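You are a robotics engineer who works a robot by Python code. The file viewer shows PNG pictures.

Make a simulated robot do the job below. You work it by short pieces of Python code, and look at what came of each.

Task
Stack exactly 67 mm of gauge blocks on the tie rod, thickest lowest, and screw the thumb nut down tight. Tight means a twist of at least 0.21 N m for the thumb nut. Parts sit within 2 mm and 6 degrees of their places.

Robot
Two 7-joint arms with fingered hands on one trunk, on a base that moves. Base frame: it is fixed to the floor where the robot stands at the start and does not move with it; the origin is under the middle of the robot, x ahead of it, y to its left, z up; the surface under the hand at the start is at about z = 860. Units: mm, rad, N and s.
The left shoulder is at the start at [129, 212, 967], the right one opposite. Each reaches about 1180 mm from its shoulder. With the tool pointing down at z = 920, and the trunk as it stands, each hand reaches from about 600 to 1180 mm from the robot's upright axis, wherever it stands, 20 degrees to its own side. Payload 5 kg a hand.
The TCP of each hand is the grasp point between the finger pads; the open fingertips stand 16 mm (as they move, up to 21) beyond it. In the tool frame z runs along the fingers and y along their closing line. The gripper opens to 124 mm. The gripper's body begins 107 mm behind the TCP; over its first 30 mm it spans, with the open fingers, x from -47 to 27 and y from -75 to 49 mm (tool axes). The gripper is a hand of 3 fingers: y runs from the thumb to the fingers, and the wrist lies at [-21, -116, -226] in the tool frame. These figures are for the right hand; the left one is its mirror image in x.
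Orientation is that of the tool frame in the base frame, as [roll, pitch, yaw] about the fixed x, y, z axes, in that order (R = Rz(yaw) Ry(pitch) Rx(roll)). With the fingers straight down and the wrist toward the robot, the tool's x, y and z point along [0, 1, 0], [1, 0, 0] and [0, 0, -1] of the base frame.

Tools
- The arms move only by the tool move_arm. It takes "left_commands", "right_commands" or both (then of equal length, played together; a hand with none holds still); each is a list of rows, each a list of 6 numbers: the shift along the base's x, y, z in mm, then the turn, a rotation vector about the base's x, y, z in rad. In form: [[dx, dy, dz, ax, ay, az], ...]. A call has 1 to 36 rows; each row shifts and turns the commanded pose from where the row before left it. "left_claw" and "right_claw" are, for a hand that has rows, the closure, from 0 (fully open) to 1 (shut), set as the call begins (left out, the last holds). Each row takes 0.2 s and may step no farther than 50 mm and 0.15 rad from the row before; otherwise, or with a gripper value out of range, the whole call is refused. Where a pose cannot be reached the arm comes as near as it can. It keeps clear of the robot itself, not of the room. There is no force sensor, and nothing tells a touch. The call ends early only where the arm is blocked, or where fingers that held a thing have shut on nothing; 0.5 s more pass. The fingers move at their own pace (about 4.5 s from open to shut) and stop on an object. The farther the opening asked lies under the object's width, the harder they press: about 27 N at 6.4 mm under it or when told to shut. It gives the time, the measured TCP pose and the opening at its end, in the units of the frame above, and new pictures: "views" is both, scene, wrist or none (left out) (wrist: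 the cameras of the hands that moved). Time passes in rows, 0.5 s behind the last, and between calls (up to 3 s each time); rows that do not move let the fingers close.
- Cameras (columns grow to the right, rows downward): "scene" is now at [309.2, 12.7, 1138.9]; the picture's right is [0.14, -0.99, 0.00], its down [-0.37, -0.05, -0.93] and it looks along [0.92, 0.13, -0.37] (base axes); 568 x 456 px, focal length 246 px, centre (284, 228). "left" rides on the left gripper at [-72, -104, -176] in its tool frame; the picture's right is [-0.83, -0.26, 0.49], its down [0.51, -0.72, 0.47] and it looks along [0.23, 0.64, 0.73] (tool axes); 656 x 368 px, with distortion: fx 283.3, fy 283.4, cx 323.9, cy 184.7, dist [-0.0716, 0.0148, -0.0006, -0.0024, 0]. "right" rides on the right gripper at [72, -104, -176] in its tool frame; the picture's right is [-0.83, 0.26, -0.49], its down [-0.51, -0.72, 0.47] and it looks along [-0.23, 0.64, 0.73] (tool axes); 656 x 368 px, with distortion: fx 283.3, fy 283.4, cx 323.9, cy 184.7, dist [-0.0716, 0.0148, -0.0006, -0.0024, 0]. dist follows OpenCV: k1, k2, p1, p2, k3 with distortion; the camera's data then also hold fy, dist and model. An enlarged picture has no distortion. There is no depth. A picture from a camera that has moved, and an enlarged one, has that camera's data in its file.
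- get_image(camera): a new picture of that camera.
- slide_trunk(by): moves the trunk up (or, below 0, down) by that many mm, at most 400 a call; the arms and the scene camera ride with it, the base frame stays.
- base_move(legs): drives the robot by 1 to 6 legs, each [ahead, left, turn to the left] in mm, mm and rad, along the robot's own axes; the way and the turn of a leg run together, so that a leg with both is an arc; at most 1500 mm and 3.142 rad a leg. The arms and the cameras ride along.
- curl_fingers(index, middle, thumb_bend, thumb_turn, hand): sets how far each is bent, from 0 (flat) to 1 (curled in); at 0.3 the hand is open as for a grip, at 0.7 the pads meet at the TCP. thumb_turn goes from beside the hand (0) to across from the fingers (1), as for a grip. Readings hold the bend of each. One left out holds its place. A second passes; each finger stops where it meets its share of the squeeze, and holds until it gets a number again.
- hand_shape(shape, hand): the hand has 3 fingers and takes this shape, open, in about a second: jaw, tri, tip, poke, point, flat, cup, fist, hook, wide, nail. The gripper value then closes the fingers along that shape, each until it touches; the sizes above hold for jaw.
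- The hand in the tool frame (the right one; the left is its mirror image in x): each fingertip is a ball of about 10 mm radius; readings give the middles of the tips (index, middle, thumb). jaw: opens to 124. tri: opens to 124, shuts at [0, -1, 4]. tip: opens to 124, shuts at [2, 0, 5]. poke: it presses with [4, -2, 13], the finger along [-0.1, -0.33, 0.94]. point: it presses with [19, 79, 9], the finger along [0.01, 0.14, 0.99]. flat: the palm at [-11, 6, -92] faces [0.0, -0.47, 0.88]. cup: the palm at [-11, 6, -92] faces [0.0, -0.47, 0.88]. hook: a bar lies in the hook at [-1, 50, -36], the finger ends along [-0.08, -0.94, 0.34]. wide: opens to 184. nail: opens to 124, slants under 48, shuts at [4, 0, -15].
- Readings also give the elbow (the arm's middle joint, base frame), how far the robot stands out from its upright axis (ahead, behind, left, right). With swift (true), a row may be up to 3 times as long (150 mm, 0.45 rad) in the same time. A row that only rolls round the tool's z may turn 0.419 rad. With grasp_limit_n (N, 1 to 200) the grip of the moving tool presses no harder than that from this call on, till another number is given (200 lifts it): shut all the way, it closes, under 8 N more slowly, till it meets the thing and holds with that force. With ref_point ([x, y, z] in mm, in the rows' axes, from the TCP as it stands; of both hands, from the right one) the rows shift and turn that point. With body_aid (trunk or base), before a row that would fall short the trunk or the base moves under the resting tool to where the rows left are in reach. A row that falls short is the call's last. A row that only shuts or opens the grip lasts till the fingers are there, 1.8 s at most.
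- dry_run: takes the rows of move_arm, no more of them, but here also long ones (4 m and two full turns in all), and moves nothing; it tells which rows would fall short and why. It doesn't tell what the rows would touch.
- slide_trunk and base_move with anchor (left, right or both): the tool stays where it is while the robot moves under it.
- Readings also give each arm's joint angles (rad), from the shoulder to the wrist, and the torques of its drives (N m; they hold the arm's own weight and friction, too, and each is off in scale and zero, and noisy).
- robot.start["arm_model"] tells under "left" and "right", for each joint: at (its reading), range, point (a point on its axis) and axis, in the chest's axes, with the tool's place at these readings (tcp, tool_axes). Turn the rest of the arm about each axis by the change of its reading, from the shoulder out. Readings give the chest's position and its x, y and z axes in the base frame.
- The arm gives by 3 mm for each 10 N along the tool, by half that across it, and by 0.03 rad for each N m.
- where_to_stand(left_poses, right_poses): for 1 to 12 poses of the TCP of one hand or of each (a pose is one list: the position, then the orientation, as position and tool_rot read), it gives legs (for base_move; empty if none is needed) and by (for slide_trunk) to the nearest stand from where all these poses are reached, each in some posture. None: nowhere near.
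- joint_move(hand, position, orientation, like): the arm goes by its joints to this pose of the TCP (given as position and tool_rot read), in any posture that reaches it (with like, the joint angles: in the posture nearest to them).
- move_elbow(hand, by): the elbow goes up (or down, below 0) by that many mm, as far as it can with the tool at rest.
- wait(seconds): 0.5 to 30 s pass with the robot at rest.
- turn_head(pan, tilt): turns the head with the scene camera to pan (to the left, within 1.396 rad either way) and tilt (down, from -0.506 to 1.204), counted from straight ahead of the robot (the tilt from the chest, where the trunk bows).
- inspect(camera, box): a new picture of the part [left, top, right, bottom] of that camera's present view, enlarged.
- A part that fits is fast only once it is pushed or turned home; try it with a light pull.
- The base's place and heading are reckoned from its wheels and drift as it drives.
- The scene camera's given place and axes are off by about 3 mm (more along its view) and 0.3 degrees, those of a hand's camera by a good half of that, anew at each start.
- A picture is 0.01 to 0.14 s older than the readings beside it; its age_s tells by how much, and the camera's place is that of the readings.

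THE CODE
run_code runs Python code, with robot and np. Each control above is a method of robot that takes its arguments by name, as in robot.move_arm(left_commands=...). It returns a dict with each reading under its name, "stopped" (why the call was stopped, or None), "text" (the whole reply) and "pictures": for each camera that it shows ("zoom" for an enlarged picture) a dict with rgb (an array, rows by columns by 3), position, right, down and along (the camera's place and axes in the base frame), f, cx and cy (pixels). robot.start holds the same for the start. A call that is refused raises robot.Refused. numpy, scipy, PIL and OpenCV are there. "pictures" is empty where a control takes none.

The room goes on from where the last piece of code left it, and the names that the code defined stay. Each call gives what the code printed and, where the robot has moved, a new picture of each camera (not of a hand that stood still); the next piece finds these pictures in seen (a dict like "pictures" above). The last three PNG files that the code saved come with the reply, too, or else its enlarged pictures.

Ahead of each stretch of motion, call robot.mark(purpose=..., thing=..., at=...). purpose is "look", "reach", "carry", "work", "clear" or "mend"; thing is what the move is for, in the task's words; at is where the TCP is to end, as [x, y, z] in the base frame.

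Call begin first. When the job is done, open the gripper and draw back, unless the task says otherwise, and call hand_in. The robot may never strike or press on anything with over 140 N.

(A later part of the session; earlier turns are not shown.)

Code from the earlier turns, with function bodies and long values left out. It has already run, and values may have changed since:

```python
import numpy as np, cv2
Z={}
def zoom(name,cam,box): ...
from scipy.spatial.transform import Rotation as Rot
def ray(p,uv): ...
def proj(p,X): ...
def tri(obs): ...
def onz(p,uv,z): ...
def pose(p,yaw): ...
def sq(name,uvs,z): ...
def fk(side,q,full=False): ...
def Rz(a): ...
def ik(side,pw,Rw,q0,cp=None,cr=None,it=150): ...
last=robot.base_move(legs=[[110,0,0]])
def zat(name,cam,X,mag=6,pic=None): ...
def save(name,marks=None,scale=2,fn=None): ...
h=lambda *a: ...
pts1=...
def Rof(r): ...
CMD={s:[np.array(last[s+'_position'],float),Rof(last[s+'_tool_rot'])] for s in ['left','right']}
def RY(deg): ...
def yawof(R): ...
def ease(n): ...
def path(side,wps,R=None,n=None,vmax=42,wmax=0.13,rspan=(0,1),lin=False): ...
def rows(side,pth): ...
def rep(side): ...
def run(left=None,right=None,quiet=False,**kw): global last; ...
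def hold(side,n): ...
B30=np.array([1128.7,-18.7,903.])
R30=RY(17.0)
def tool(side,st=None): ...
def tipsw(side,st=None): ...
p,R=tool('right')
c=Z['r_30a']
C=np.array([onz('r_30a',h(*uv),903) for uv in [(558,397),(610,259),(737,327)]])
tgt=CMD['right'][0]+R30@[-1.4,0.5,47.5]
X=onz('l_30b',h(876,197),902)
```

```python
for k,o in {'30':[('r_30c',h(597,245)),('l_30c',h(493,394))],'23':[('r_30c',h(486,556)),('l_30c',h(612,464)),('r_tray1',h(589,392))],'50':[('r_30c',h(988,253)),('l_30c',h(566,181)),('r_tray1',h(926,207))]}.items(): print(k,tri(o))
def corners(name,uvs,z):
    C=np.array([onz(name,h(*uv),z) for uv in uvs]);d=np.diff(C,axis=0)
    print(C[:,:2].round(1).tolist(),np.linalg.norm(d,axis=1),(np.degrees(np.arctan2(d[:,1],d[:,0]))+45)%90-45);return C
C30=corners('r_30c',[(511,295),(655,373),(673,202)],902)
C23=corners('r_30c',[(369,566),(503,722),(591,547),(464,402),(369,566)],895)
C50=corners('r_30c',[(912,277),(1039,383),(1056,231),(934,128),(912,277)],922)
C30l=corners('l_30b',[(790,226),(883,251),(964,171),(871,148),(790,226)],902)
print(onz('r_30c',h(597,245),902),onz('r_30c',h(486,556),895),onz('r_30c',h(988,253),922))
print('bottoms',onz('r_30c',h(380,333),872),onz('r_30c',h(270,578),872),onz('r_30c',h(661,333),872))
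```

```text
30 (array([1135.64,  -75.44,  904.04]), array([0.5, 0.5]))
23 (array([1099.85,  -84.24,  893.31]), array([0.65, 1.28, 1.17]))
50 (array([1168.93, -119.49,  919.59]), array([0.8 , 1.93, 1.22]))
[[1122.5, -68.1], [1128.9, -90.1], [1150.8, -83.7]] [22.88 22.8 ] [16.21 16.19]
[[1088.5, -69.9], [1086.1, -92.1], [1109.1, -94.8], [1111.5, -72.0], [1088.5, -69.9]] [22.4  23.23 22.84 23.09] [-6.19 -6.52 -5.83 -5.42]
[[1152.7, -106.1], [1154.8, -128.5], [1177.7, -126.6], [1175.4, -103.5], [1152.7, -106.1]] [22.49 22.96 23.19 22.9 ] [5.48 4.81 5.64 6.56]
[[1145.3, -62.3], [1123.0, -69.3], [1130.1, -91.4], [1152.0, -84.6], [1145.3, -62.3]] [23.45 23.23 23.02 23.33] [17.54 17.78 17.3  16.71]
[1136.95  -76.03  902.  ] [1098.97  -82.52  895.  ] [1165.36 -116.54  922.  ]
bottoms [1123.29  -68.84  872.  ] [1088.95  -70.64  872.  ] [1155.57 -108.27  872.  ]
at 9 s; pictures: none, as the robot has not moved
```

```python
CP=np.array(last['chest position']);CR=np.array(last['chest axes']).T
def RT(yaw,roll=0,pitch=0): return RY(yaw)@Rot.from_rotvec([0,np.radians(roll),0]).as_matrix()@Rot.from_rotvec([np.radians(pitch),0,0]).as_matrix()
print(RT(-73.5,25))
for roll in [0,15,25,35,45]:
    o=[]
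    for p,y in [([1137.5,-76.6,898],-73.5),([1137.5,-76.6,990],-73.5),([821,56,1010],-82.3),([821,56,920],-82.3),([821,56,1010],7.7),([821,56,920],7.7)]:
        q,e=ik('right',p,RT(y,roll),last['right_joint angles'])
        _,_,pts,_=fk('right',q,True)
        print(roll,p,y,round(e,3),q,'elbow',CP+CR@pts[3],'wrist',CP+CR@pts[5])
```

```text
[[ 0.87  0.28  0.41]
 [ 0.26 -0.96  0.12]
 [ 0.42  0.   -0.91]]
0 [1137.5, -76.6, 898] -73.5 0.0 [ 2.4   0.02 -1.29  0.64 -2.41  1.96 -1.46] elbow [ 711.93 -189.51 1022.08] wrist [1084.04   28.41 1123.51]
0 [1137.5, -76.6, 990] -73.5 0.0 [ 2.54 -0.08 -1.3   0.4  -2.39  1.94 -1.6 ] elbow [ 694.89 -138.6  1085.45] wrist [1084.04   28.41 1215.5 ]
0 [821, 56, 1010] -82.3 0.05 [ 2.97  0.15 -1.85  1.53 -1.21  2.01 -0.51] elbow [ 619.15 -250.41 1252.88] wrist [ 783.86  160.15 1229.43]
0 [821, 56, 920] -82.3 0.0 [ 2.84  0.15 -1.83  1.61 -1.29  2.01 -0.4 ] elbow [ 652.77 -251.37 1201.04] wrist [ 784.29  167.99 1145.48]
0 [821, 56, 1010] 7.7 0.0 [ 2.42  0.41 -1.09  1.91 -1.95  1.86 -1.94] elbow [ 682.49 -374.25 1033.87] wrist [ 709.1    19.27 1235.52]
0 [821, 56, 920] 7.7 0.0 [ 2.3   0.45 -1.16  2.01 -2.05  1.8  -1.89] elbow [ 681.27 -390.24  978.98] wrist [ 709.04   19.29 1145.53]
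15 [1137.5, -76.6, 898] -73.5 0.0 [ 2.31  0.19 -1.21  1.03 -2.49  1.93 -1.21] elbow [ 711.99 -269.67  981.56] wrist [1028.74   12.04 1110.23]
15 [1137.5, -76.6, 990] -73.5 0.0 [ 2.44  0.15 -1.2   0.92 -2.45  1.96 -1.29] elbow [ 708.43 -248.37 1041.54] wrist [1028.76   12.03 1202.25]
15 [821, 56, 1010] -82.3 0.0 [ 2.96  0.19 -1.78  1.68 -1.37  2.   -0.3 ] elbow [ 617.73 -267.98 1251.89] wrist [ 727.14  160.26 1222.27]
15 [821, 56, 920] -82.3 0.0 [ 2.8   0.2  -1.76  1.77 -1.48  2.   -0.18] elbow [ 657.82 -273.86 1186.72] wrist [ 727.16  160.28 1132.34]
15 [821, 56, 1010] 7.7 0.0 [ 2.32  0.5  -1.    1.96 -1.91  1.7  -1.85] elbow [ 670.39 -414.02  993.03] wrist [ 716.8   -37.83 1222.29]
15 [821, 56, 920] 7.7 0.0 [ 2.2   0.54 -1.06  2.06 -2.02  1.62 -1.82] elbow [ 661.31 -432.27  938.49] wrist [ 716.77  -37.81 1132.29]
25 [1137.5, -76.6, 898] -73.5 0.0 [ 2.25  0.26 -1.17  1.21 -2.58  1.88 -1.08] elbow [ 706.61 -304.05  953.14] wrist [ 994.64    1.94 1093.33]
25 [1137.5, -76.6, 990] -73.5 0.0 [ 2.37  0.23 -1.16  1.12 -2.53  1.92 -1.15] elbow [ 707.46 -287.82 1012.69] wrist [ 994.64    1.94 1185.33]
25 [821, 56, 1010] -82.3 0.001 [ 2.93  0.22 -1.72  1.79 -1.51  2.01 -0.16] elbow [ 624.88 -281.09 1239.07] wrist [ 691.75  155.53 1205.35]
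25 [821, 56, 920] -82.3 0.0 [ 2.78  0.22 -1.73  1.87 -1.61  2.   -0.05] elbow [ 661.21 -282.02 1177.58] wrist [ 691.83  155.5  1115.3 ]
25 [821, 56, 1010] 7.7 0.0 [ 2.24  0.55 -0.94  2.   -1.89  1.57 -1.79] elbow [ 659.12 -438.19  962.26] wrist [ 721.57  -73.17 1205.34]
25 [821, 56, 920] 7.7 0.0 [ 2.12  0.6  -1.    2.09 -2.01  1.49 -1.78] elbow [ 644.32 -457.13  908.38] wrist [ 721.56  -73.16 1115.34]
35 [1137.5, -76.6, 898] -73.5 0.0 [ 2.18  0.32 -1.13  1.35 -2.69  1.82 -0.97] elbow [ 698.89 -329.93  922.33] wrist [ 963.75   -7.2  1070.43]
35 [1137.5, -76.6, 990] -73.5 0.0 [ 2.3   0.29 -1.12  1.28 -2.62  1.86 -1.03] elbow [ 703.83 -317.11  981.81] wrist [ 963.77   -7.2  1162.44]
35 [821, 56, 1010] -82.3 0.0 [ 2.92  0.23 -1.72  1.89 -1.63  2.   -0.02] elbow [ 626.42 -287.38 1235.18] wrist [ 659.94  151.18 1182.42]
35 [821, 56, 920] -82.3 0.001 [ 2.77  0.22 -1.74  1.96 -1.74  2.01  0.09] elbow [ 662.6  -284.21 1174.  ] wrist [ 659.84  151.21 1092.52]
35 [821, 56, 1010] 7.7 0.0 [ 2.16  0.6  -0.88  2.03 -1.88  1.44 -1.74] elbow [ 645.32 -459.55  929.3 ] wrist [ 725.88 -105.09 1182.47]
35 [821, 56, 920] 7.7 0.0 [ 2.02  0.65 -0.94  2.11 -2.    1.35 -1.74] elbow [ 624.77 -478.35  876.45] wrist [ 725.91 -105.06 1092.45]
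45 [1137.5, -76.6, 898] -73.5 0.0 [ 2.1   0.35 -1.09  1.47 -2.82  1.76 -0.87] elbow [ 689.24 -348.24  888.27] wrist [ 937.22  -15.06 1042.32]
45 [1137.5, -76.6, 990] -73.5 0.001 [ 2.23  0.33 -1.08  1.41 -2.74  1.8  -0.93] elbow [ 698.4  -338.46  948.13] wrist [ 937.1   -15.01 1134.25]
45 [821, 56, 1010] -82.3 0.0 [ 2.91  0.23 -1.73  1.98 -1.75  2.01  0.11] elbow [ 628.13 -288.56 1232.35] wrist [ 632.49  147.47 1154.29]
45 [821, 56, 920] -82.3 0.0 [ 2.79  0.21 -1.79  2.04 -1.85  2.    0.24] elbow [ 660.14 -279.05 1180.67] wrist [ 632.48  147.48 1064.29]
45 [821, 56, 1010] 7.7 0.0 [ 2.06  0.64 -0.82  2.07 -1.88  1.31 -1.7 ] elbow [ 629.36 -477.16  894.7 ] wrist [ 729.62 -132.52 1154.32]
45 [821, 56, 920] 7.7 0.0 [ 1.92  0.69 -0.87  2.13 -1.99  1.2  -1.71] elbow [ 603.27 -495.09  843.39] wrist [ 729.62 -132.52 1064.32]
at 9 s; pictures: none, as the robot has not moved
```

```python
B30=np.array([1137.6,-76.7,901.]);RG=RT(-73.6,25)
robot.mark(purpose='mend',thing='30 mm gauge block',at=[1137,-77,898])
run(right=path('right',[CMD['right'][0]+[0,-4,52]],RT(7,3),n=4),right_claw=0.3)
last=robot.hand_shape(shape='tip',hand='right');rep('right');print(last['right_bend'])
tgt=B30+[0,0,-7]-RG@[2,0,5]-RG[:,2]*52
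pth=path('right',[(CMD['right'][0]+tgt)/2+[0,0,12],tgt],RG)
print(tgt,len(pth),robot.dry_run(right_commands=rows('right',pth))['text'])
```

```text
right t 10.7 pos [1129.5, -18.5, 949.3] err [ 1.08  1.57 -0.2 ] rerr(deg) [ 0.   -0.21  0.05] yaw 7.0 open 83.6
   tips [[8.6, 52.8, 4.6], [-15.5, 53.0, 4.6], [0.6, -54.3, 2.9]] q [2.356, 0.312, -1.162, 1.11, -2.068, 1.415, -2.515] tau [53.91, 2.59, 13.01, 4.02, -0.4, -1.52, -0.48] chest [221.0, -0.5, 980.2]
right t 11.6 pos [1129.4, -19.0, 949.6] err [0.98 1.07 0.1 ] rerr(deg) [-0.11 -0.22  0.22] yaw 7.2 open 111.8
   tips [[-0.3, 70.9, 3.4], [-13.0, -4.0, -51.1], [-0.5, -71.8, 1.9]] q [2.356, 0.314, -1.162, 1.112, -2.068, 1.415, -2.517] tau [53.14, 2.56, 13.45, 4.63, -0.48, -1.41, -0.31] chest [221.0, -0.6, 980.2]
[0.3, 0.9, 0.33, 0.98]
[1112.75  -84.01  944.81] 17 every row is in reach
right fingertips at the last pose, as now bent (base frame): [[1135.0, -151.0, 942.0], [1080.0, -89.0, 986.0], [1094.0, -14.0, 943.0]]
at 12 s; pictures: scene, right
```

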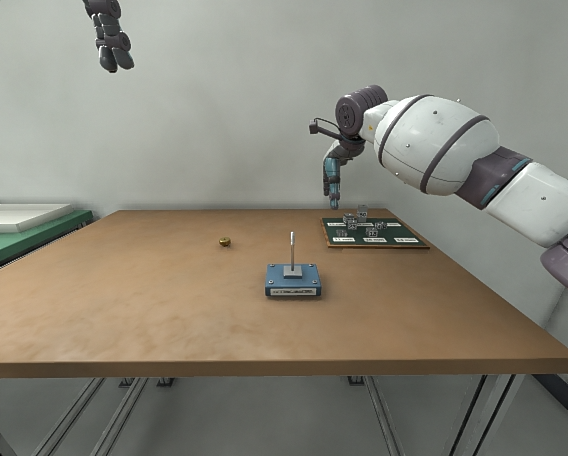

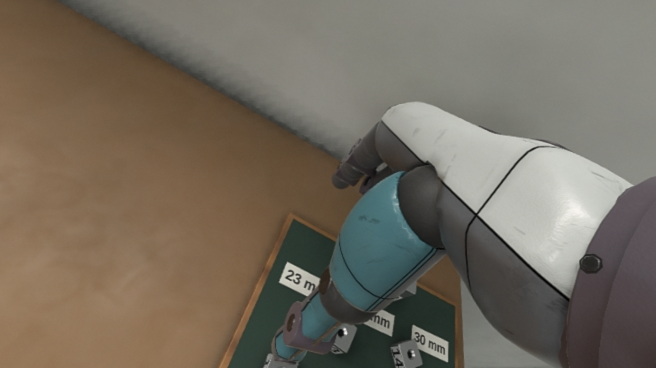

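```python
run(right=pth,right_claw=0.67)
zat('r_30d','right',B30,3);save('r_30d',np.vstack([tipsw('right'),B30]))
zat('s_30d','scene',B30+[0,0,25],5);save('s_30d')
zat('l_30d','left',B30+[0,0,25],5);save('l_30d')
```

```text
right t 17.1 pos [1113.5, -83.1, 944.3] err [ 0.75  0.91 -0.51] rerr(deg) [ 0.05 -0.27  0.2 ] yaw -73.4 open 41.2
   tips [[1.3, 29.8, 5.1], [-12.8, -4.1, -57.1], [0.2, -32.1, 3.7]] q [2.449, 0.339, -1.426, 1.281, -2.283, 1.84, -0.949] tau [51.06, 1.45, 13.74, 0.71, -1.36, -0.47, -0.37] chest [221.0, -0.6, 980.8]
at 17 s; pictures: scene, right, r_30d.png, s_30d.png, l_30d.png
```

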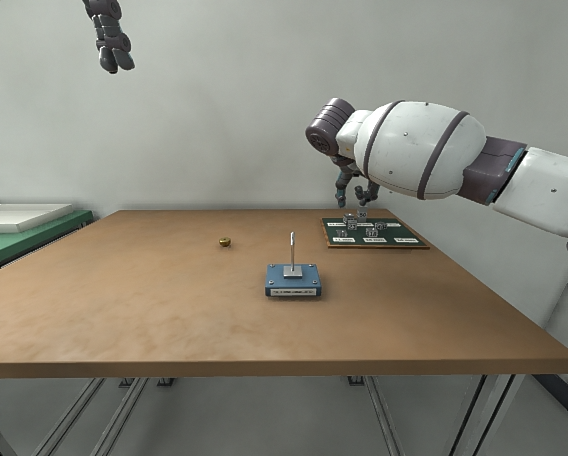

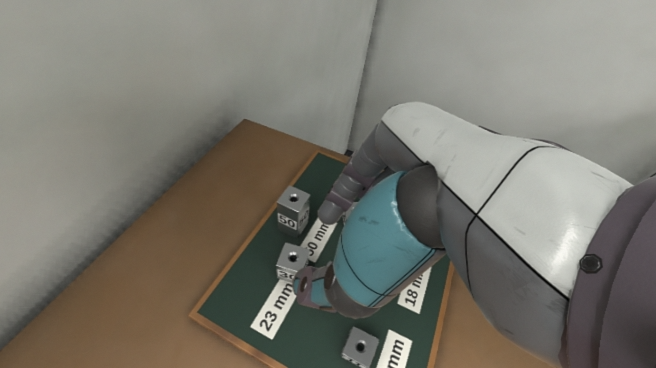

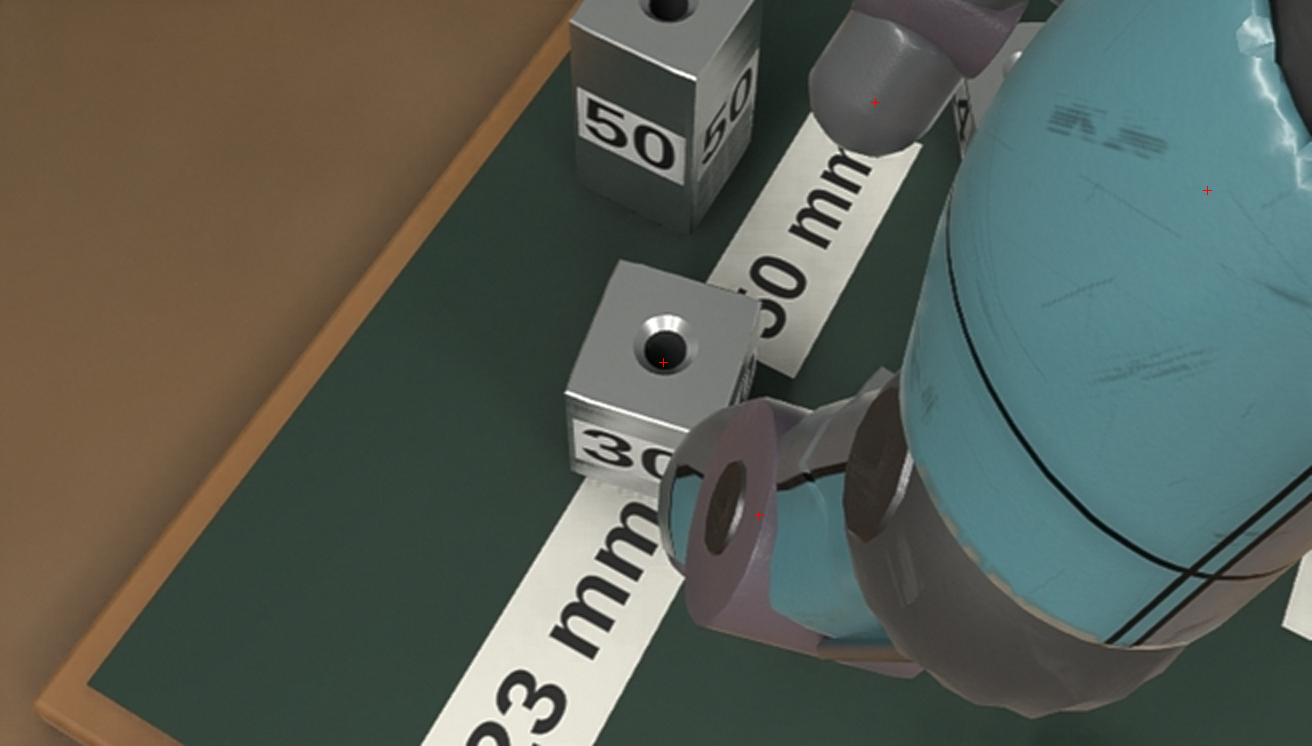

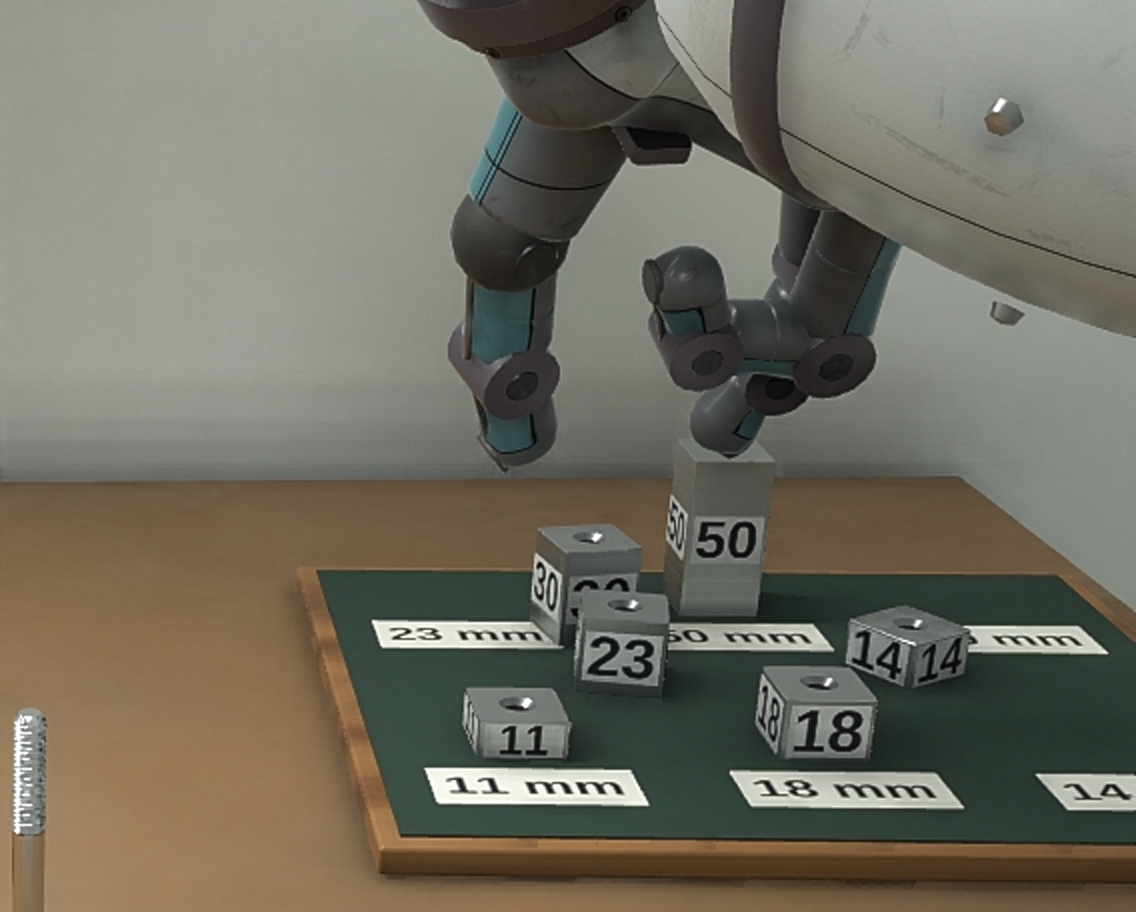

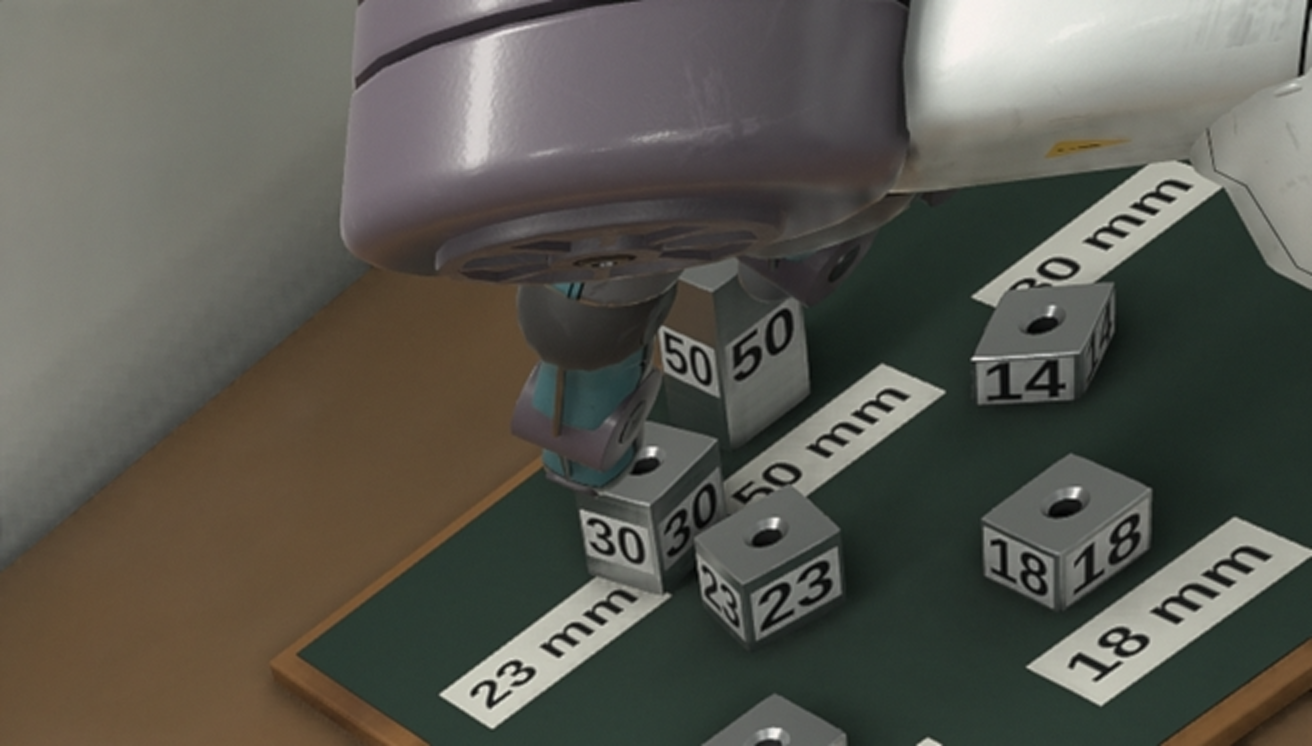

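```python
print(tri([('r_30d',h(666,344)),('r_30c',h(597,245)),('l_30c',h(493,394))]))
p,R=tool('right')
c=Z['r_30d'];print('cam in tool',R.T@(c['position']-p),np.array([R.T@c[k] for k in('right','down','along')]).round(4).tolist())
for z in [900,902,904]:
    X=onz('r_30d',h(666,344),z);print(z,X,R.T@(X-p))
    corners('r_30d',[(565,391),(620,260),(762,302)],z)
# vertical edges give the height
def edge(name,top,bot,H):
    o,d1=ray(Z[name],h(*top));_,d2=ray(Z[name],h(*bot))
    t=np.linalg.lstsq(np.c_[d1,-d2],[0,0,H],rcond=None)[0];return o+d1*t[0]
print(edge('r_30d',(696,77),(692,232),50),edge('r_30c',(912,277),(661,333),50),edge('r_30c',(1039,383),(767,427),50),edge('r_30c',(511,295),(380,333),30),edge('r_30c',(369,566),(270,578),23))
X=onz('r_30d',h(666,344),902)
Rb=RY(-73.6)
for uv in [(696,77),(570,20)]:
    print(Rb.T@(onz('r_30d',h(*uv),922)-X))
```

```text
(array([1139.  ,  -78.13,  900.56]), array([1.26, 1.21, 0.66]))
cam in tool [  72.84 -104.71 -177.66] [[-0.8304, 0.2604, -0.4927], [-0.5069, -0.7203, 0.4737], [-0.2314, 0.643, 0.73]]
900 [1139.24  -79.7   900.  ] [ 4.27  4.07 51.01]
[[1147.2, -65.1], [1153.6, -87.2], [1131.0, -93.9]] [23.03 23.54] [16.08 16.42]
902 [1138.69  -78.9   902.  ] [ 4.85  3.15 49.07]
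[[1146.6, -64.4], [1152.9, -86.4], [1130.5, -93.0]] [22.84 23.34] [16.08 16.42]
904 [1138.13  -78.1   904.  ] [ 5.44  2.23 47.13]
[[1146.0, -63.8], [1152.2, -85.5], [1130.0, -92.1]] [22.64 23.14] [16.08 16.42]
[1158.43 -114.4   914.65] [1164.11 -116.39  909.82] [1162.08 -136.05  914.39] [1128.32  -72.79  893.12] [1093.96  -76.27  882.53]
[  7.44  34.74 -20.  ]
[ 29.92  38.66 -20.  ]
at 17 s; pictures: none, as the robot has not moved
```

```python
from scipy.optimize import least_squares
OBS=[]
for k,o in pts.items() if isinstance(pts,dict) else []: pass
pts0={'nut':[('s_nut',(282,191.5)),('r_nut',(322.5,154.5)),('l_nut',(310.5,165))],
'rodtop':[('s_rod',(287.5,74)),('r_rod',(287.5,50)),('l_rod',(275,55))],
'sFL':[('s_rod',(180,320)),('r_rod',(146.5,198)),('l_rod',(273.5,286))],
'sFR':[('s_rod',(396,318)),('r_rod',(404,283.5)),('l_rod',(441,162))],
'sBL':[('s_rod',(181,252)),('r_rod',(268,76)),('l_rod',(179,206))],
'sBR':[('s_rod',(377,251)),('r_rod',(500,162)),('l_rod',(333,90))],
'plFL':[('r_rod',(245,189)),('l_rod',(297,228))],'plFR':[('r_rod',(354,227)),('l_rod',(369,176))],'plBL':[('l_rod',(239,181))],
'b30':[('s_tray',(68.5,179)),('r_tray',(258,54)),('l_tray',(112,222))],
'b23':[('s_tray',(181,209.5)),('r_tray',(316.5,134)),('l_tray',(224.5,190))],
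'b14':[('s_tray',(318,217)),('r_tray',(421,186.5)),('l_tray',(322.5,115))],
'b18':[('s_tray',(271,243)),('r_tray',(346.5,206.5)),('l_tray',(325,176))],
'b11':[('s_tray',(130.5,253.5)),('r_tray',(239,159)),('l_tray',(221.5,266))],
'b50':[('s_tray',(231,138.5)),('r_tray',(407,87)),('l_tray',(209.5,89.5))]}
STAND0=set(n for o in pts0.values() for n,_ in o)
for D in (pts0,pts1):
    for k,o in D.items():
        for n,uv in o: OBS.append((k,n,uv))
def add(n,**kw):
    for k,uv in kw.items(): OBS.append((k,n,h(*uv)))
add('s_rod1',sFL=(337,792),sFR=(861,789),sBL=(352,592),sBR=(819,589))
add('l_rod1',sFL=(600,718),sFR=(1009,431),sBL=(347,496),sBR=(721,228))
add('l_nut1',nut=(663,390))
add('r_30a',b30=(652,359))
add('r_30c',n30=(597,245),b23=(486,556),b50=(988,253))
add('l_30c',n30=(493,394),b23=(612,464),b50=(566,181),b14=(884,254),b18=(906,435),b11=(612,672))
add('s_30c',n30=(552,438),b23=(594,519),b50=(716,332),b14=(936,541),b18=(828,612),b11=(465,637))
add('r_30d',n30=(666,344))
zat('r_d50','right',[1167,-120,921],4);save('r_d50',scale=1)
zat('r_d11','right',[1049,-52,882],4);save('r_d11',scale=1)
```

```text
at 17 s; pictures: r_d50.png, r_d11.png
```

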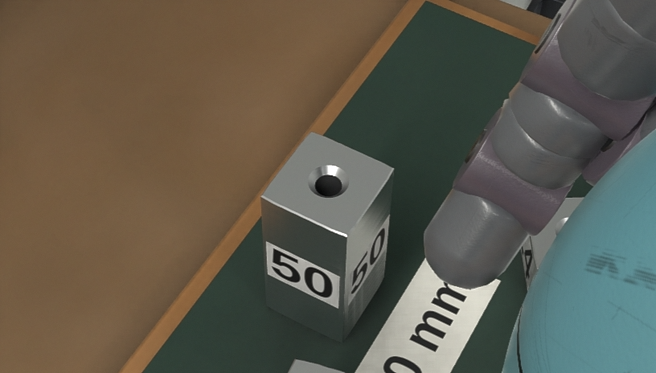

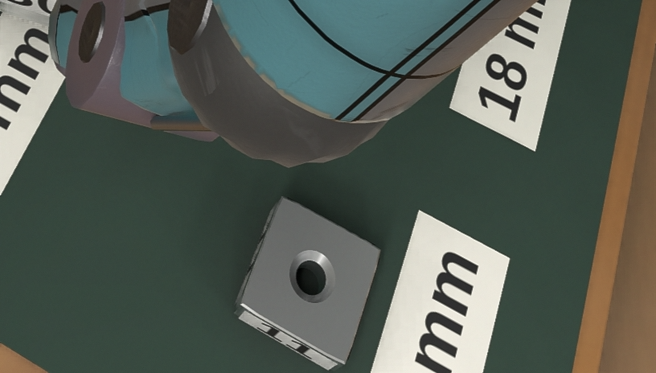

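```python
OBS+= [('b50','r_d50',(328.5,180.5)),('b11','r_d11',(312.5,276))]
HT={'b30':30,'n30':30,'b23':23,'b14':14,'b18':18,'b11':11,'b50':50}
def ba(verbose=True):
    global PT,MOUNT,POSEC
    names=sorted(set(k for k,_,_ in OBS))
    key=lambda n:(n[0],)+tuple(np.round(Z[n]['position'],1))
    poses=sorted(set(key(n) for _,n,_ in OBS))
    X0=[]
    for k in names:
        o=[(n,uv) for kk,n,uv in OBS if kk==k];X0.append(tri(o)[0] if len(o)>1 else onz(*o[0],900))
    nP=len(names);nC=len(poses)
    x0=np.r_[np.ravel(X0),np.zeros(18+6*nC+3),872]
    def un(x): return x[:3*nP].reshape(-1,3),x[3*nP:3*nP+18].reshape(3,6),x[3*nP+18:3*nP+18+6*nC].reshape(-1,6),x[-4:-1],x[-1]
    def res(x):
        X,M,C,b,zt=un(x);r=[]
        for k,n,uv in OBS:
            c=Z[n];A=np.array([c['right'],c['down'],c['along']]).T
            d=M['srl'.index(n[0])]+C[poses.index(key(n))]
            Y=X[names.index(k)]
            if n in STAND0: Y=Rz(b[2]/1000)@Y+[b[0],b[1],0]
            y=A.T@(Y-c['position'])-d[:3];y=y-np.cross(d[3:]/1000,y)
            r+=[(c['f']*y[0]/y[2]+c['cx']-uv[0])/0.7,(c['f']*y[1]/y[2]+c['cy']-uv[1])/0.7]
        r+=list((M/np.array([[3,3,4,5,5,5],[1.7,1.7,2.5,3,3,3],[1.7,1.7,2.5,3,3,3]])).ravel())
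        r+=list((C/[.5,.5,.5,1.5,1.5,1.5]).ravel())+list(b/[2,2,3])
        r+=[(X[names.index(k)][2]-zt-H)/0.1 for k,H in HT.items()]
        return np.array(r)
    s=least_squares(res,x0)
    X,M,C,b,zt=un(s.x);PT=dict(zip(names,X));MOUNT=dict(zip('srl',M));POSEC=dict(zip(poses,C))
    if verbose:
        print('rms',np.sqrt(np.mean(s.fun[:2*len(OBS)]**2))*.7,'tray z',zt,'base',b);print(M)
        for k in names:print(k,PT[k])
        for k in poses:print(k[0],np.array(k[1:]),POSEC[k])
def cal(n,usepose=True):
    c=dict(Z[n]);A=np.array([c['right'],c['down'],c['along']]).T
    d=MOUNT[n[0]].copy()
    if usepose: d=d+POSEC.get((n[0],)+tuple(np.round(c['position'],1)),0)
    c['position']=c['position']+A@d[:3];A=A@Rot.from_rotvec(d[3:]/1000).as_matrix()
    c['right'],c['down'],c['along']=A.T;return c
ba()
print('index tip pred',proj(cal('r_30d'),tipsw('right')[0])*2, proj(cal('r_f'),tipsw('right',Z['r_f']['state'])[0])*2)
```

```text
rms 0.4238665945605402 tray z 870.5750833504924 base [2.63 0.76 0.1 ]
[[-1.54 -0.39  4.16 -0.87 -4.83  2.51]
 [ 0.51  0.74 -2.01  1.83  2.08 -2.88]
 [-0.35 -0.49  1.6   0.83  1.15  3.78]]
b11 [1049.96  -52.87  881.53]
b14 [1118.68 -169.34  884.6 ]
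b18 [1058.46 -132.41  888.54]
b23 [1098.99  -85.72  893.58]
b30 [1130.65  -19.02  900.6 ]
b50 [1167.64 -120.91  920.6 ]
n30 [1137.68  -79.14  900.57]
nut [963.96 245.16 878.78]
plBL [833.5   75.11 890.76]
plFL [800.26  70.11 890.48]
plFR [804.92  36.82 890.74]
rodtop [819.18  55.9  969.21]
sBL [842.33  98.77 885.84]
sBR [853.64  21.58 885.84]
sFL [785.1   90.25 885.48]
sFR [796.46  13.01 885.72]
l [ 474.4  201.5 1397.9] [ 0.    0.14 -0.29 -0.76 -0.62 -0.31]
l [ 580.3  201.2 1399.6] [-0.11 -0.28  0.51  0.38 -0.2   0.27]
l [ 582.2  201.2 1398.8] [ 0.08  0.1  -0.16  0.58  1.11  0.98]
r [ 642.2 -180.9 1395.2] [ 0.1  -0.08 -0.22  0.62  0.34  1.59]
r [ 749.8 -181.5 1396.9] [ 0.04 -0.04  0.2   0.25  0.61 -0.69]
r [1006.6   23.8 1123.7] [ 0.07 -0.34  0.1   0.84  0.17  0.02]
r [1009.4   22.5 1074.8] [-0.15  0.4  -0.39 -0.98 -0.08 -0.2 ]
r [1074.    14.5 1136. ] [-0.02  0.13  0.24 -0.27 -0.52 -1.43]
s [ 309.2   12.7 1138.9] [ 0.08 -0.43  0.01 -0.45 -0.22  1.07]
s [ 416.5   12.3 1139.1] [-0.06  0.48  0.05 -0.06 -0.16 -0.83]
s [ 417.    12.3 1139.8] [-0.06 -0.06  0.    0.43 -0.06 -0.01]
index tip pred [868.33  97.8 ] [641.4  369.62]
at 17 s; pictures: none, as the robot has not moved
```

```python
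def inplane(n,uv,side,axis,val,st=None):
    p,R=tool(side,st or Z[n]['state']);o,d=ray(cal(n),uv);o=R.T@(o-p);d=R.T@d
    return o+d*(val-o[axis])/d[axis]
for x in [12,15,18]: print('index knuckle +x disc',inplane('r_d50',(487,140),'right',0,x))
for x in [-12,-9,-6]: print('index knuckle -x disc',inplane('s_30d',h(774,388),'right',0,x))
for x in [-30,-26]:
    print('middle discs',inplane('s_30d',h(707,362),'right',0,x),inplane('s_30d',h(836,366),'right',0,x))
print('tips',inplane('s_30d',h(720,424),'right',0,1.3),inplane('s_30d',h(522,432),'right',0,0.2))
zat('s_f','scene',tipsw('right')[0]+[-10,10,15],9);save('s_f')
zat('r_f2','right',tipsw('right')[0]+[-5,-10,15],6);save('r_f2')
```

```text
index knuckle +x disc [ 12.    40.56 -16.1 ]
index knuckle +x disc [ 15.    33.26 -24.18]
index knuckle +x disc [ 18.    25.96 -32.26]
index knuckle -x disc [-12.    33.39 -19.21]
index knuckle -x disc [ -9.    35.42 -16.53]
index knuckle -x disc [ -6.    37.45 -13.85]
middle discs [-30.    -0.7  -45.46] [-30.    36.44 -42.03]
middle discs [-26.     1.82 -41.97] [-26.    39.28 -38.52]
tips [ 1.3  30.11  5.48] [  0.2  -30.06   3.83]
at 17 s; pictures: s_f.png, r_f2.png
```

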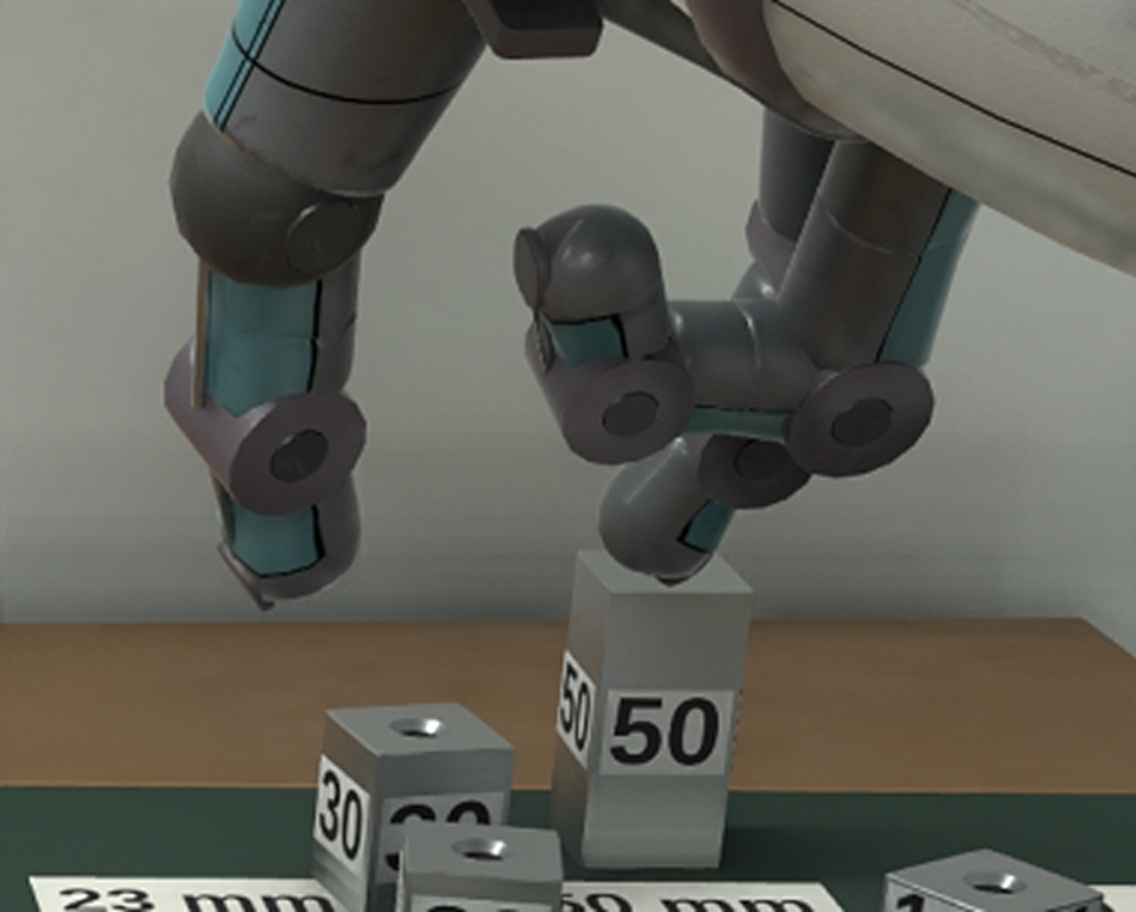

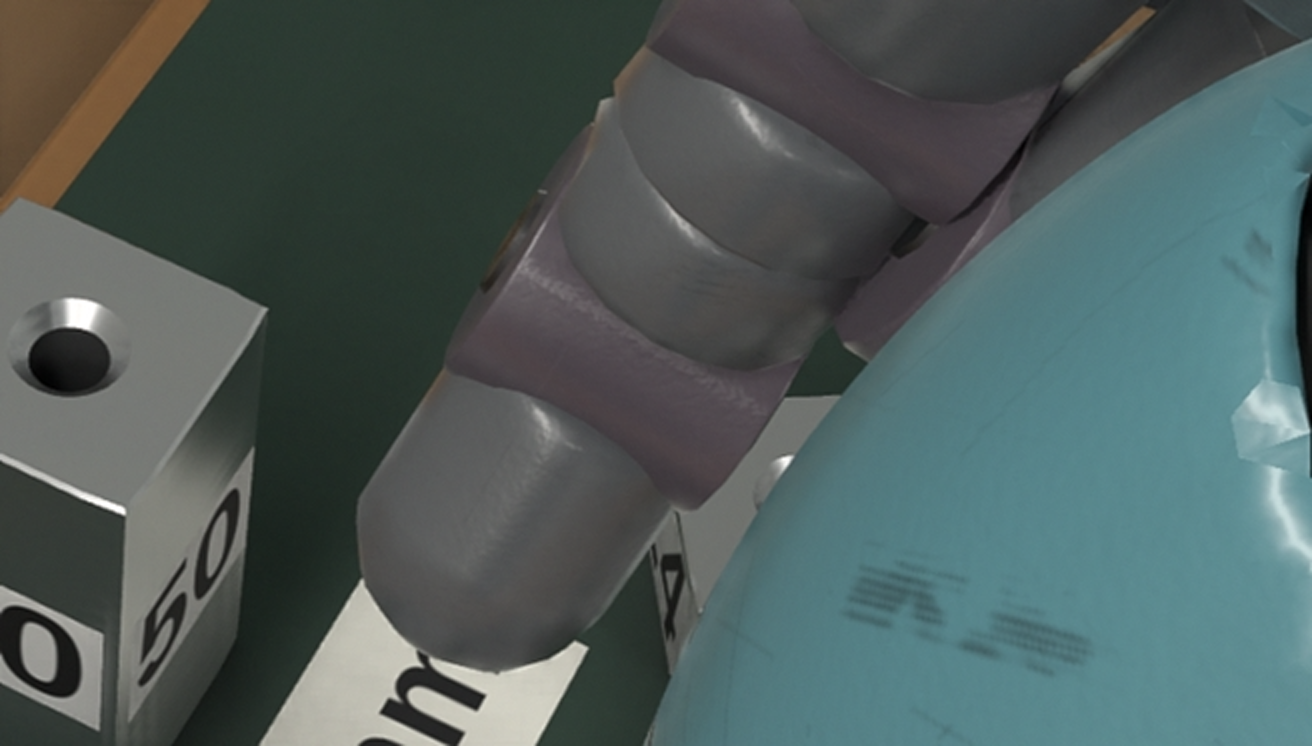

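```python
PIN=np.array([0.9,-0.3,4.5])
RG=RT(-73.8,30)
p,R=tool('right');off=p-CMD['right'][0]
tgt=PT['n30']+[0,0,-7.5]+RY(-73.8)@[-0.5,0,0]-RG@PIN-off
print(tgt,off)
run(right=path('right',[tgt-RG[:,2]*25,tgt],RG,n=7,rspan=(0,0.5)),right_claw=0.73)
zat('s_30e','scene',PT['n30'],7);save('s_30e')
zat('r_30e','right',PT['n30'],4);save('r_30e',tipsw('right'))
```

```text
[1133.63  -81.33  897.03] [ 0.75  0.91 -0.51]
right t 18.8 pos [1134.2, -81.0, 896.7] err [ 0.57  0.33 -0.33] rerr(deg) [ 0.1  -0.06 -0.05] yaw -73.9 open 33.1
   tips [[1.9, 25.4, 5.3], [-12.4, -4.5, -56.9], [-0.1, -26.6, 3.9]] q [2.384, 0.351, -1.45, 1.304, -2.356, 1.749, -0.857] tau [51.54, 2.87, 15.02, 1.89, -1.39, -0.49, -0.18] chest [221.0, -0.5, 980.8]
at 19 s; pictures: scene, right, s_30e.png, r_30e.png
```

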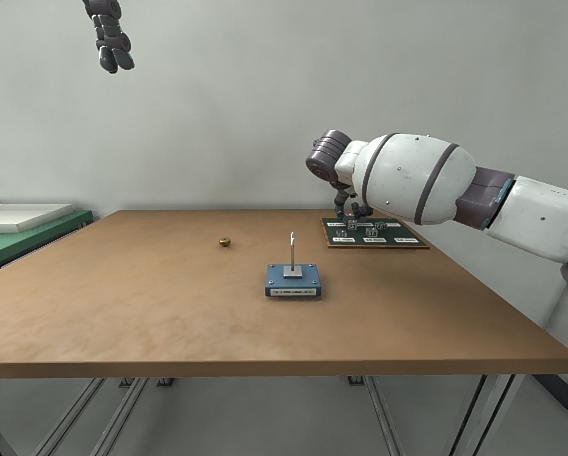

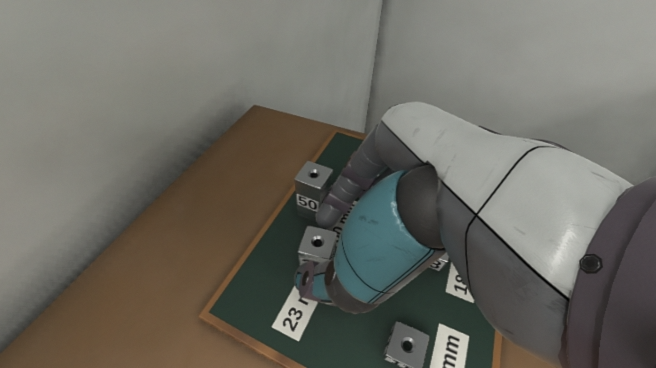

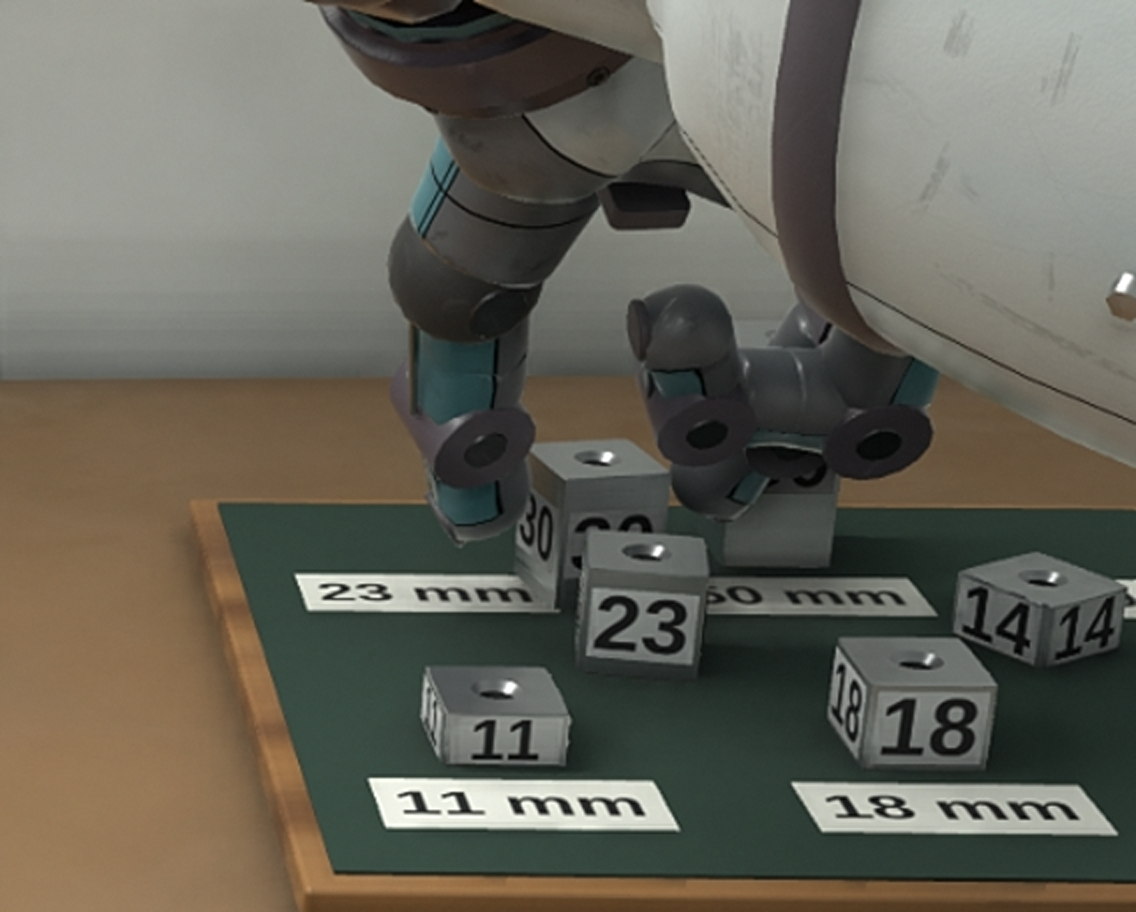

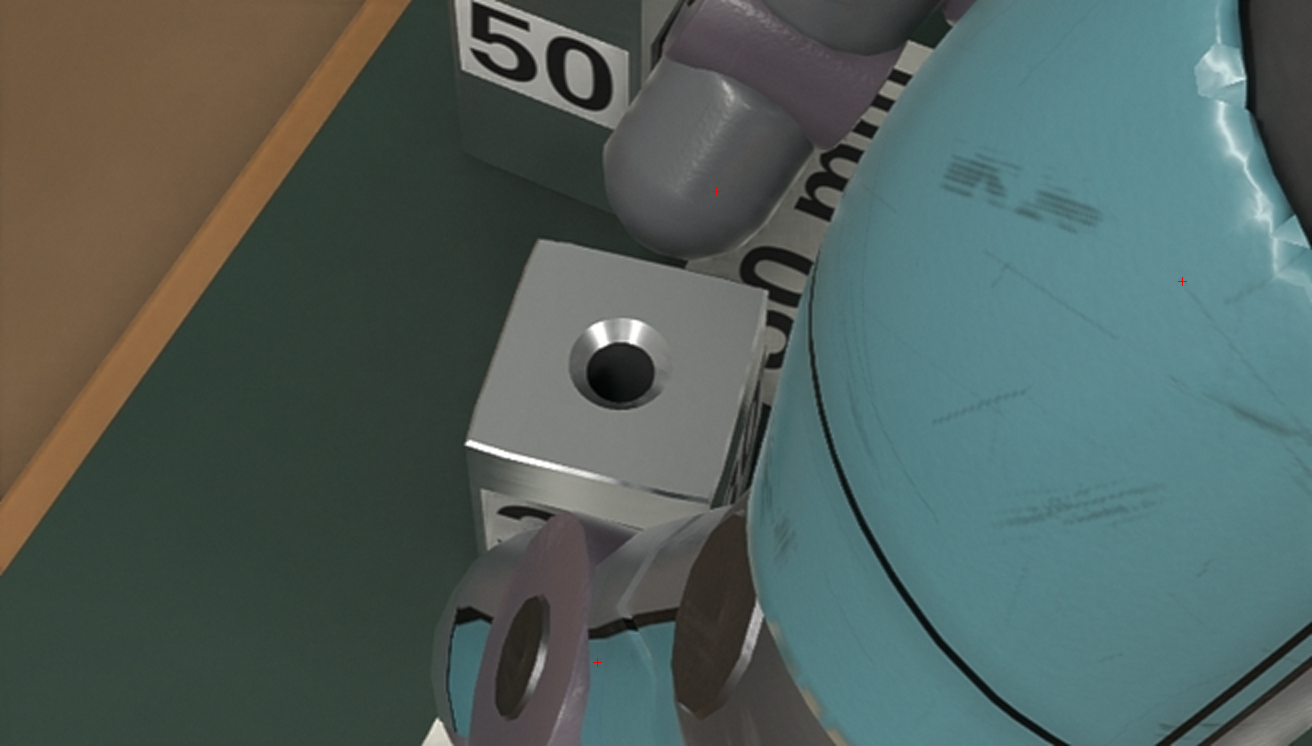

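```python
def camtool(side):
    L={};items=[(robot.start['pictures'][side],robot.start)]+[(Z[n],Z[n]['state']) for n in Z if n[0]==side[0] and 'state' in Z[n]]
    for c,st in items:
        p,R=tool(side,st);L[tuple(c['position'])]=(R.T@(c['position']-p),R.T@np.array([c['right'],c['down'],c['along']]).T)
    ps=np.array([v[0] for v in L.values()]);Rs=Rot.from_matrix([v[1] for v in L.values()])
    return ps,Rs
ps,Rs=camtool('right');print(ps,np.degrees((Rs*Rs.mean().inv()).as_rotvec()))
CT={}
def setct(side):
    ps,Rs=camtool(side);A=Rs.mean().as_matrix();d=MOUNT[side[0]]
    CT[side]=(ps.mean(0)+A@d[:3],A@Rot.from_rotvec(d[3:]/1000).as_matrix())
setct('right')
def tcam(n):
    side={'r':'right','l':'left'}[n[0]];c=dict(Z[n]);c['position']=CT[side][0];c['right'],c['down'],c['along']=CT[side][1].T;return c
for n,o in [('r_f',(648,369)),('r_30d',(872,93)),('r_30e',(689,173))]:
    print(n,proj(tcam(n),np.array(Z[n]['state']['right_fingertips'][0]))*2,o)
def wcam(n,pose=None):
    side={'r':'right','l':'left'}[n[0]];p,R=pose if pose is not None else tool(side,Z[n]['state']);c=tcam(n)
    c['position']=p+R@c['position']
    for k in('right','down','along'):c[k]=R@c[k]
    return c
X=onz(wcam('r_30e'),h(620,363),900.6);print(X)
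corners(wcam('r_30e'),[(465,442),(539,239),(769,289),(711,500),(465,442)],900.6)
print((tipsw('right')-X)@RY(-73.8))
```

```text
[[  72.26 -106.34 -175.51]
 [  72.95 -104.74 -177.51]
 [  71.52 -104.36 -177.52]
 [  72.29 -102.93 -176.19]
 [  72.84 -104.71 -177.66]
 [  73.93 -104.55 -176.24]] [[-0.01 -0.03  0.07]
 [ 0.07  0.09  0.14]
 [ 0.13 -0.11 -0.02]
 [-0.06 -0.03 -0.12]
 [-0.11 -0.03 -0.02]
 [-0.02  0.11 -0.04]]
r_f [659.16 370.16] (648, 369)
r_30d [871.44  93.6 ] (872, 93)
r_30e [688.85 178.24] (689, 173)
[1137.45  -78.    900.6 ]
[[1145.2, -63.5], [1151.7, -85.6], [1129.5, -92.5], [1122.9, -70.4], [1145.2, -63.5]] [23.01 23.28 23.08 23.34] [16.29 17.45 16.44 17.28]
[[  0.32  27.37   7.57]
 [-43.2   -2.5  -39.13]
 [ -2.06 -24.63   7.29]]
at 19 s; pictures: none, as the robot has not moved
```

```python
run(right=path('right',[CMD['right'][0]+RY(-73.8)@[0.4,-1.2,0]],n=1)+[],right_claw=1.0,grasp_limit_n=7)
zat('s_30f','scene',PT['n30'],7);save('s_30f',scale=1)
zat('r_30f','right',PT['n30'],4);save('r_30f')
```

```text
right t 19.5 pos [1134.2, -78.6, 896.3] err [ 0.53  1.46 -0.73] rerr(deg) [ 0.13 -0.17 -0.05] yaw -73.9 open 22.8
   tips [[2.1, 20.4, 5.9], [-12.4, -4.5, -56.9], [-0.9, -21.0, 3.6]] q [2.384, 0.349, -1.45, 1.304, -2.356, 1.749, -0.855] tau [51.95, 1.82, 14.64, 1.12, -1.4, -0.49, -0.21] chest [220.9, -0.5, 980.8]
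at 19 s; pictures: scene, right, s_30f.png, r_30f.png
```

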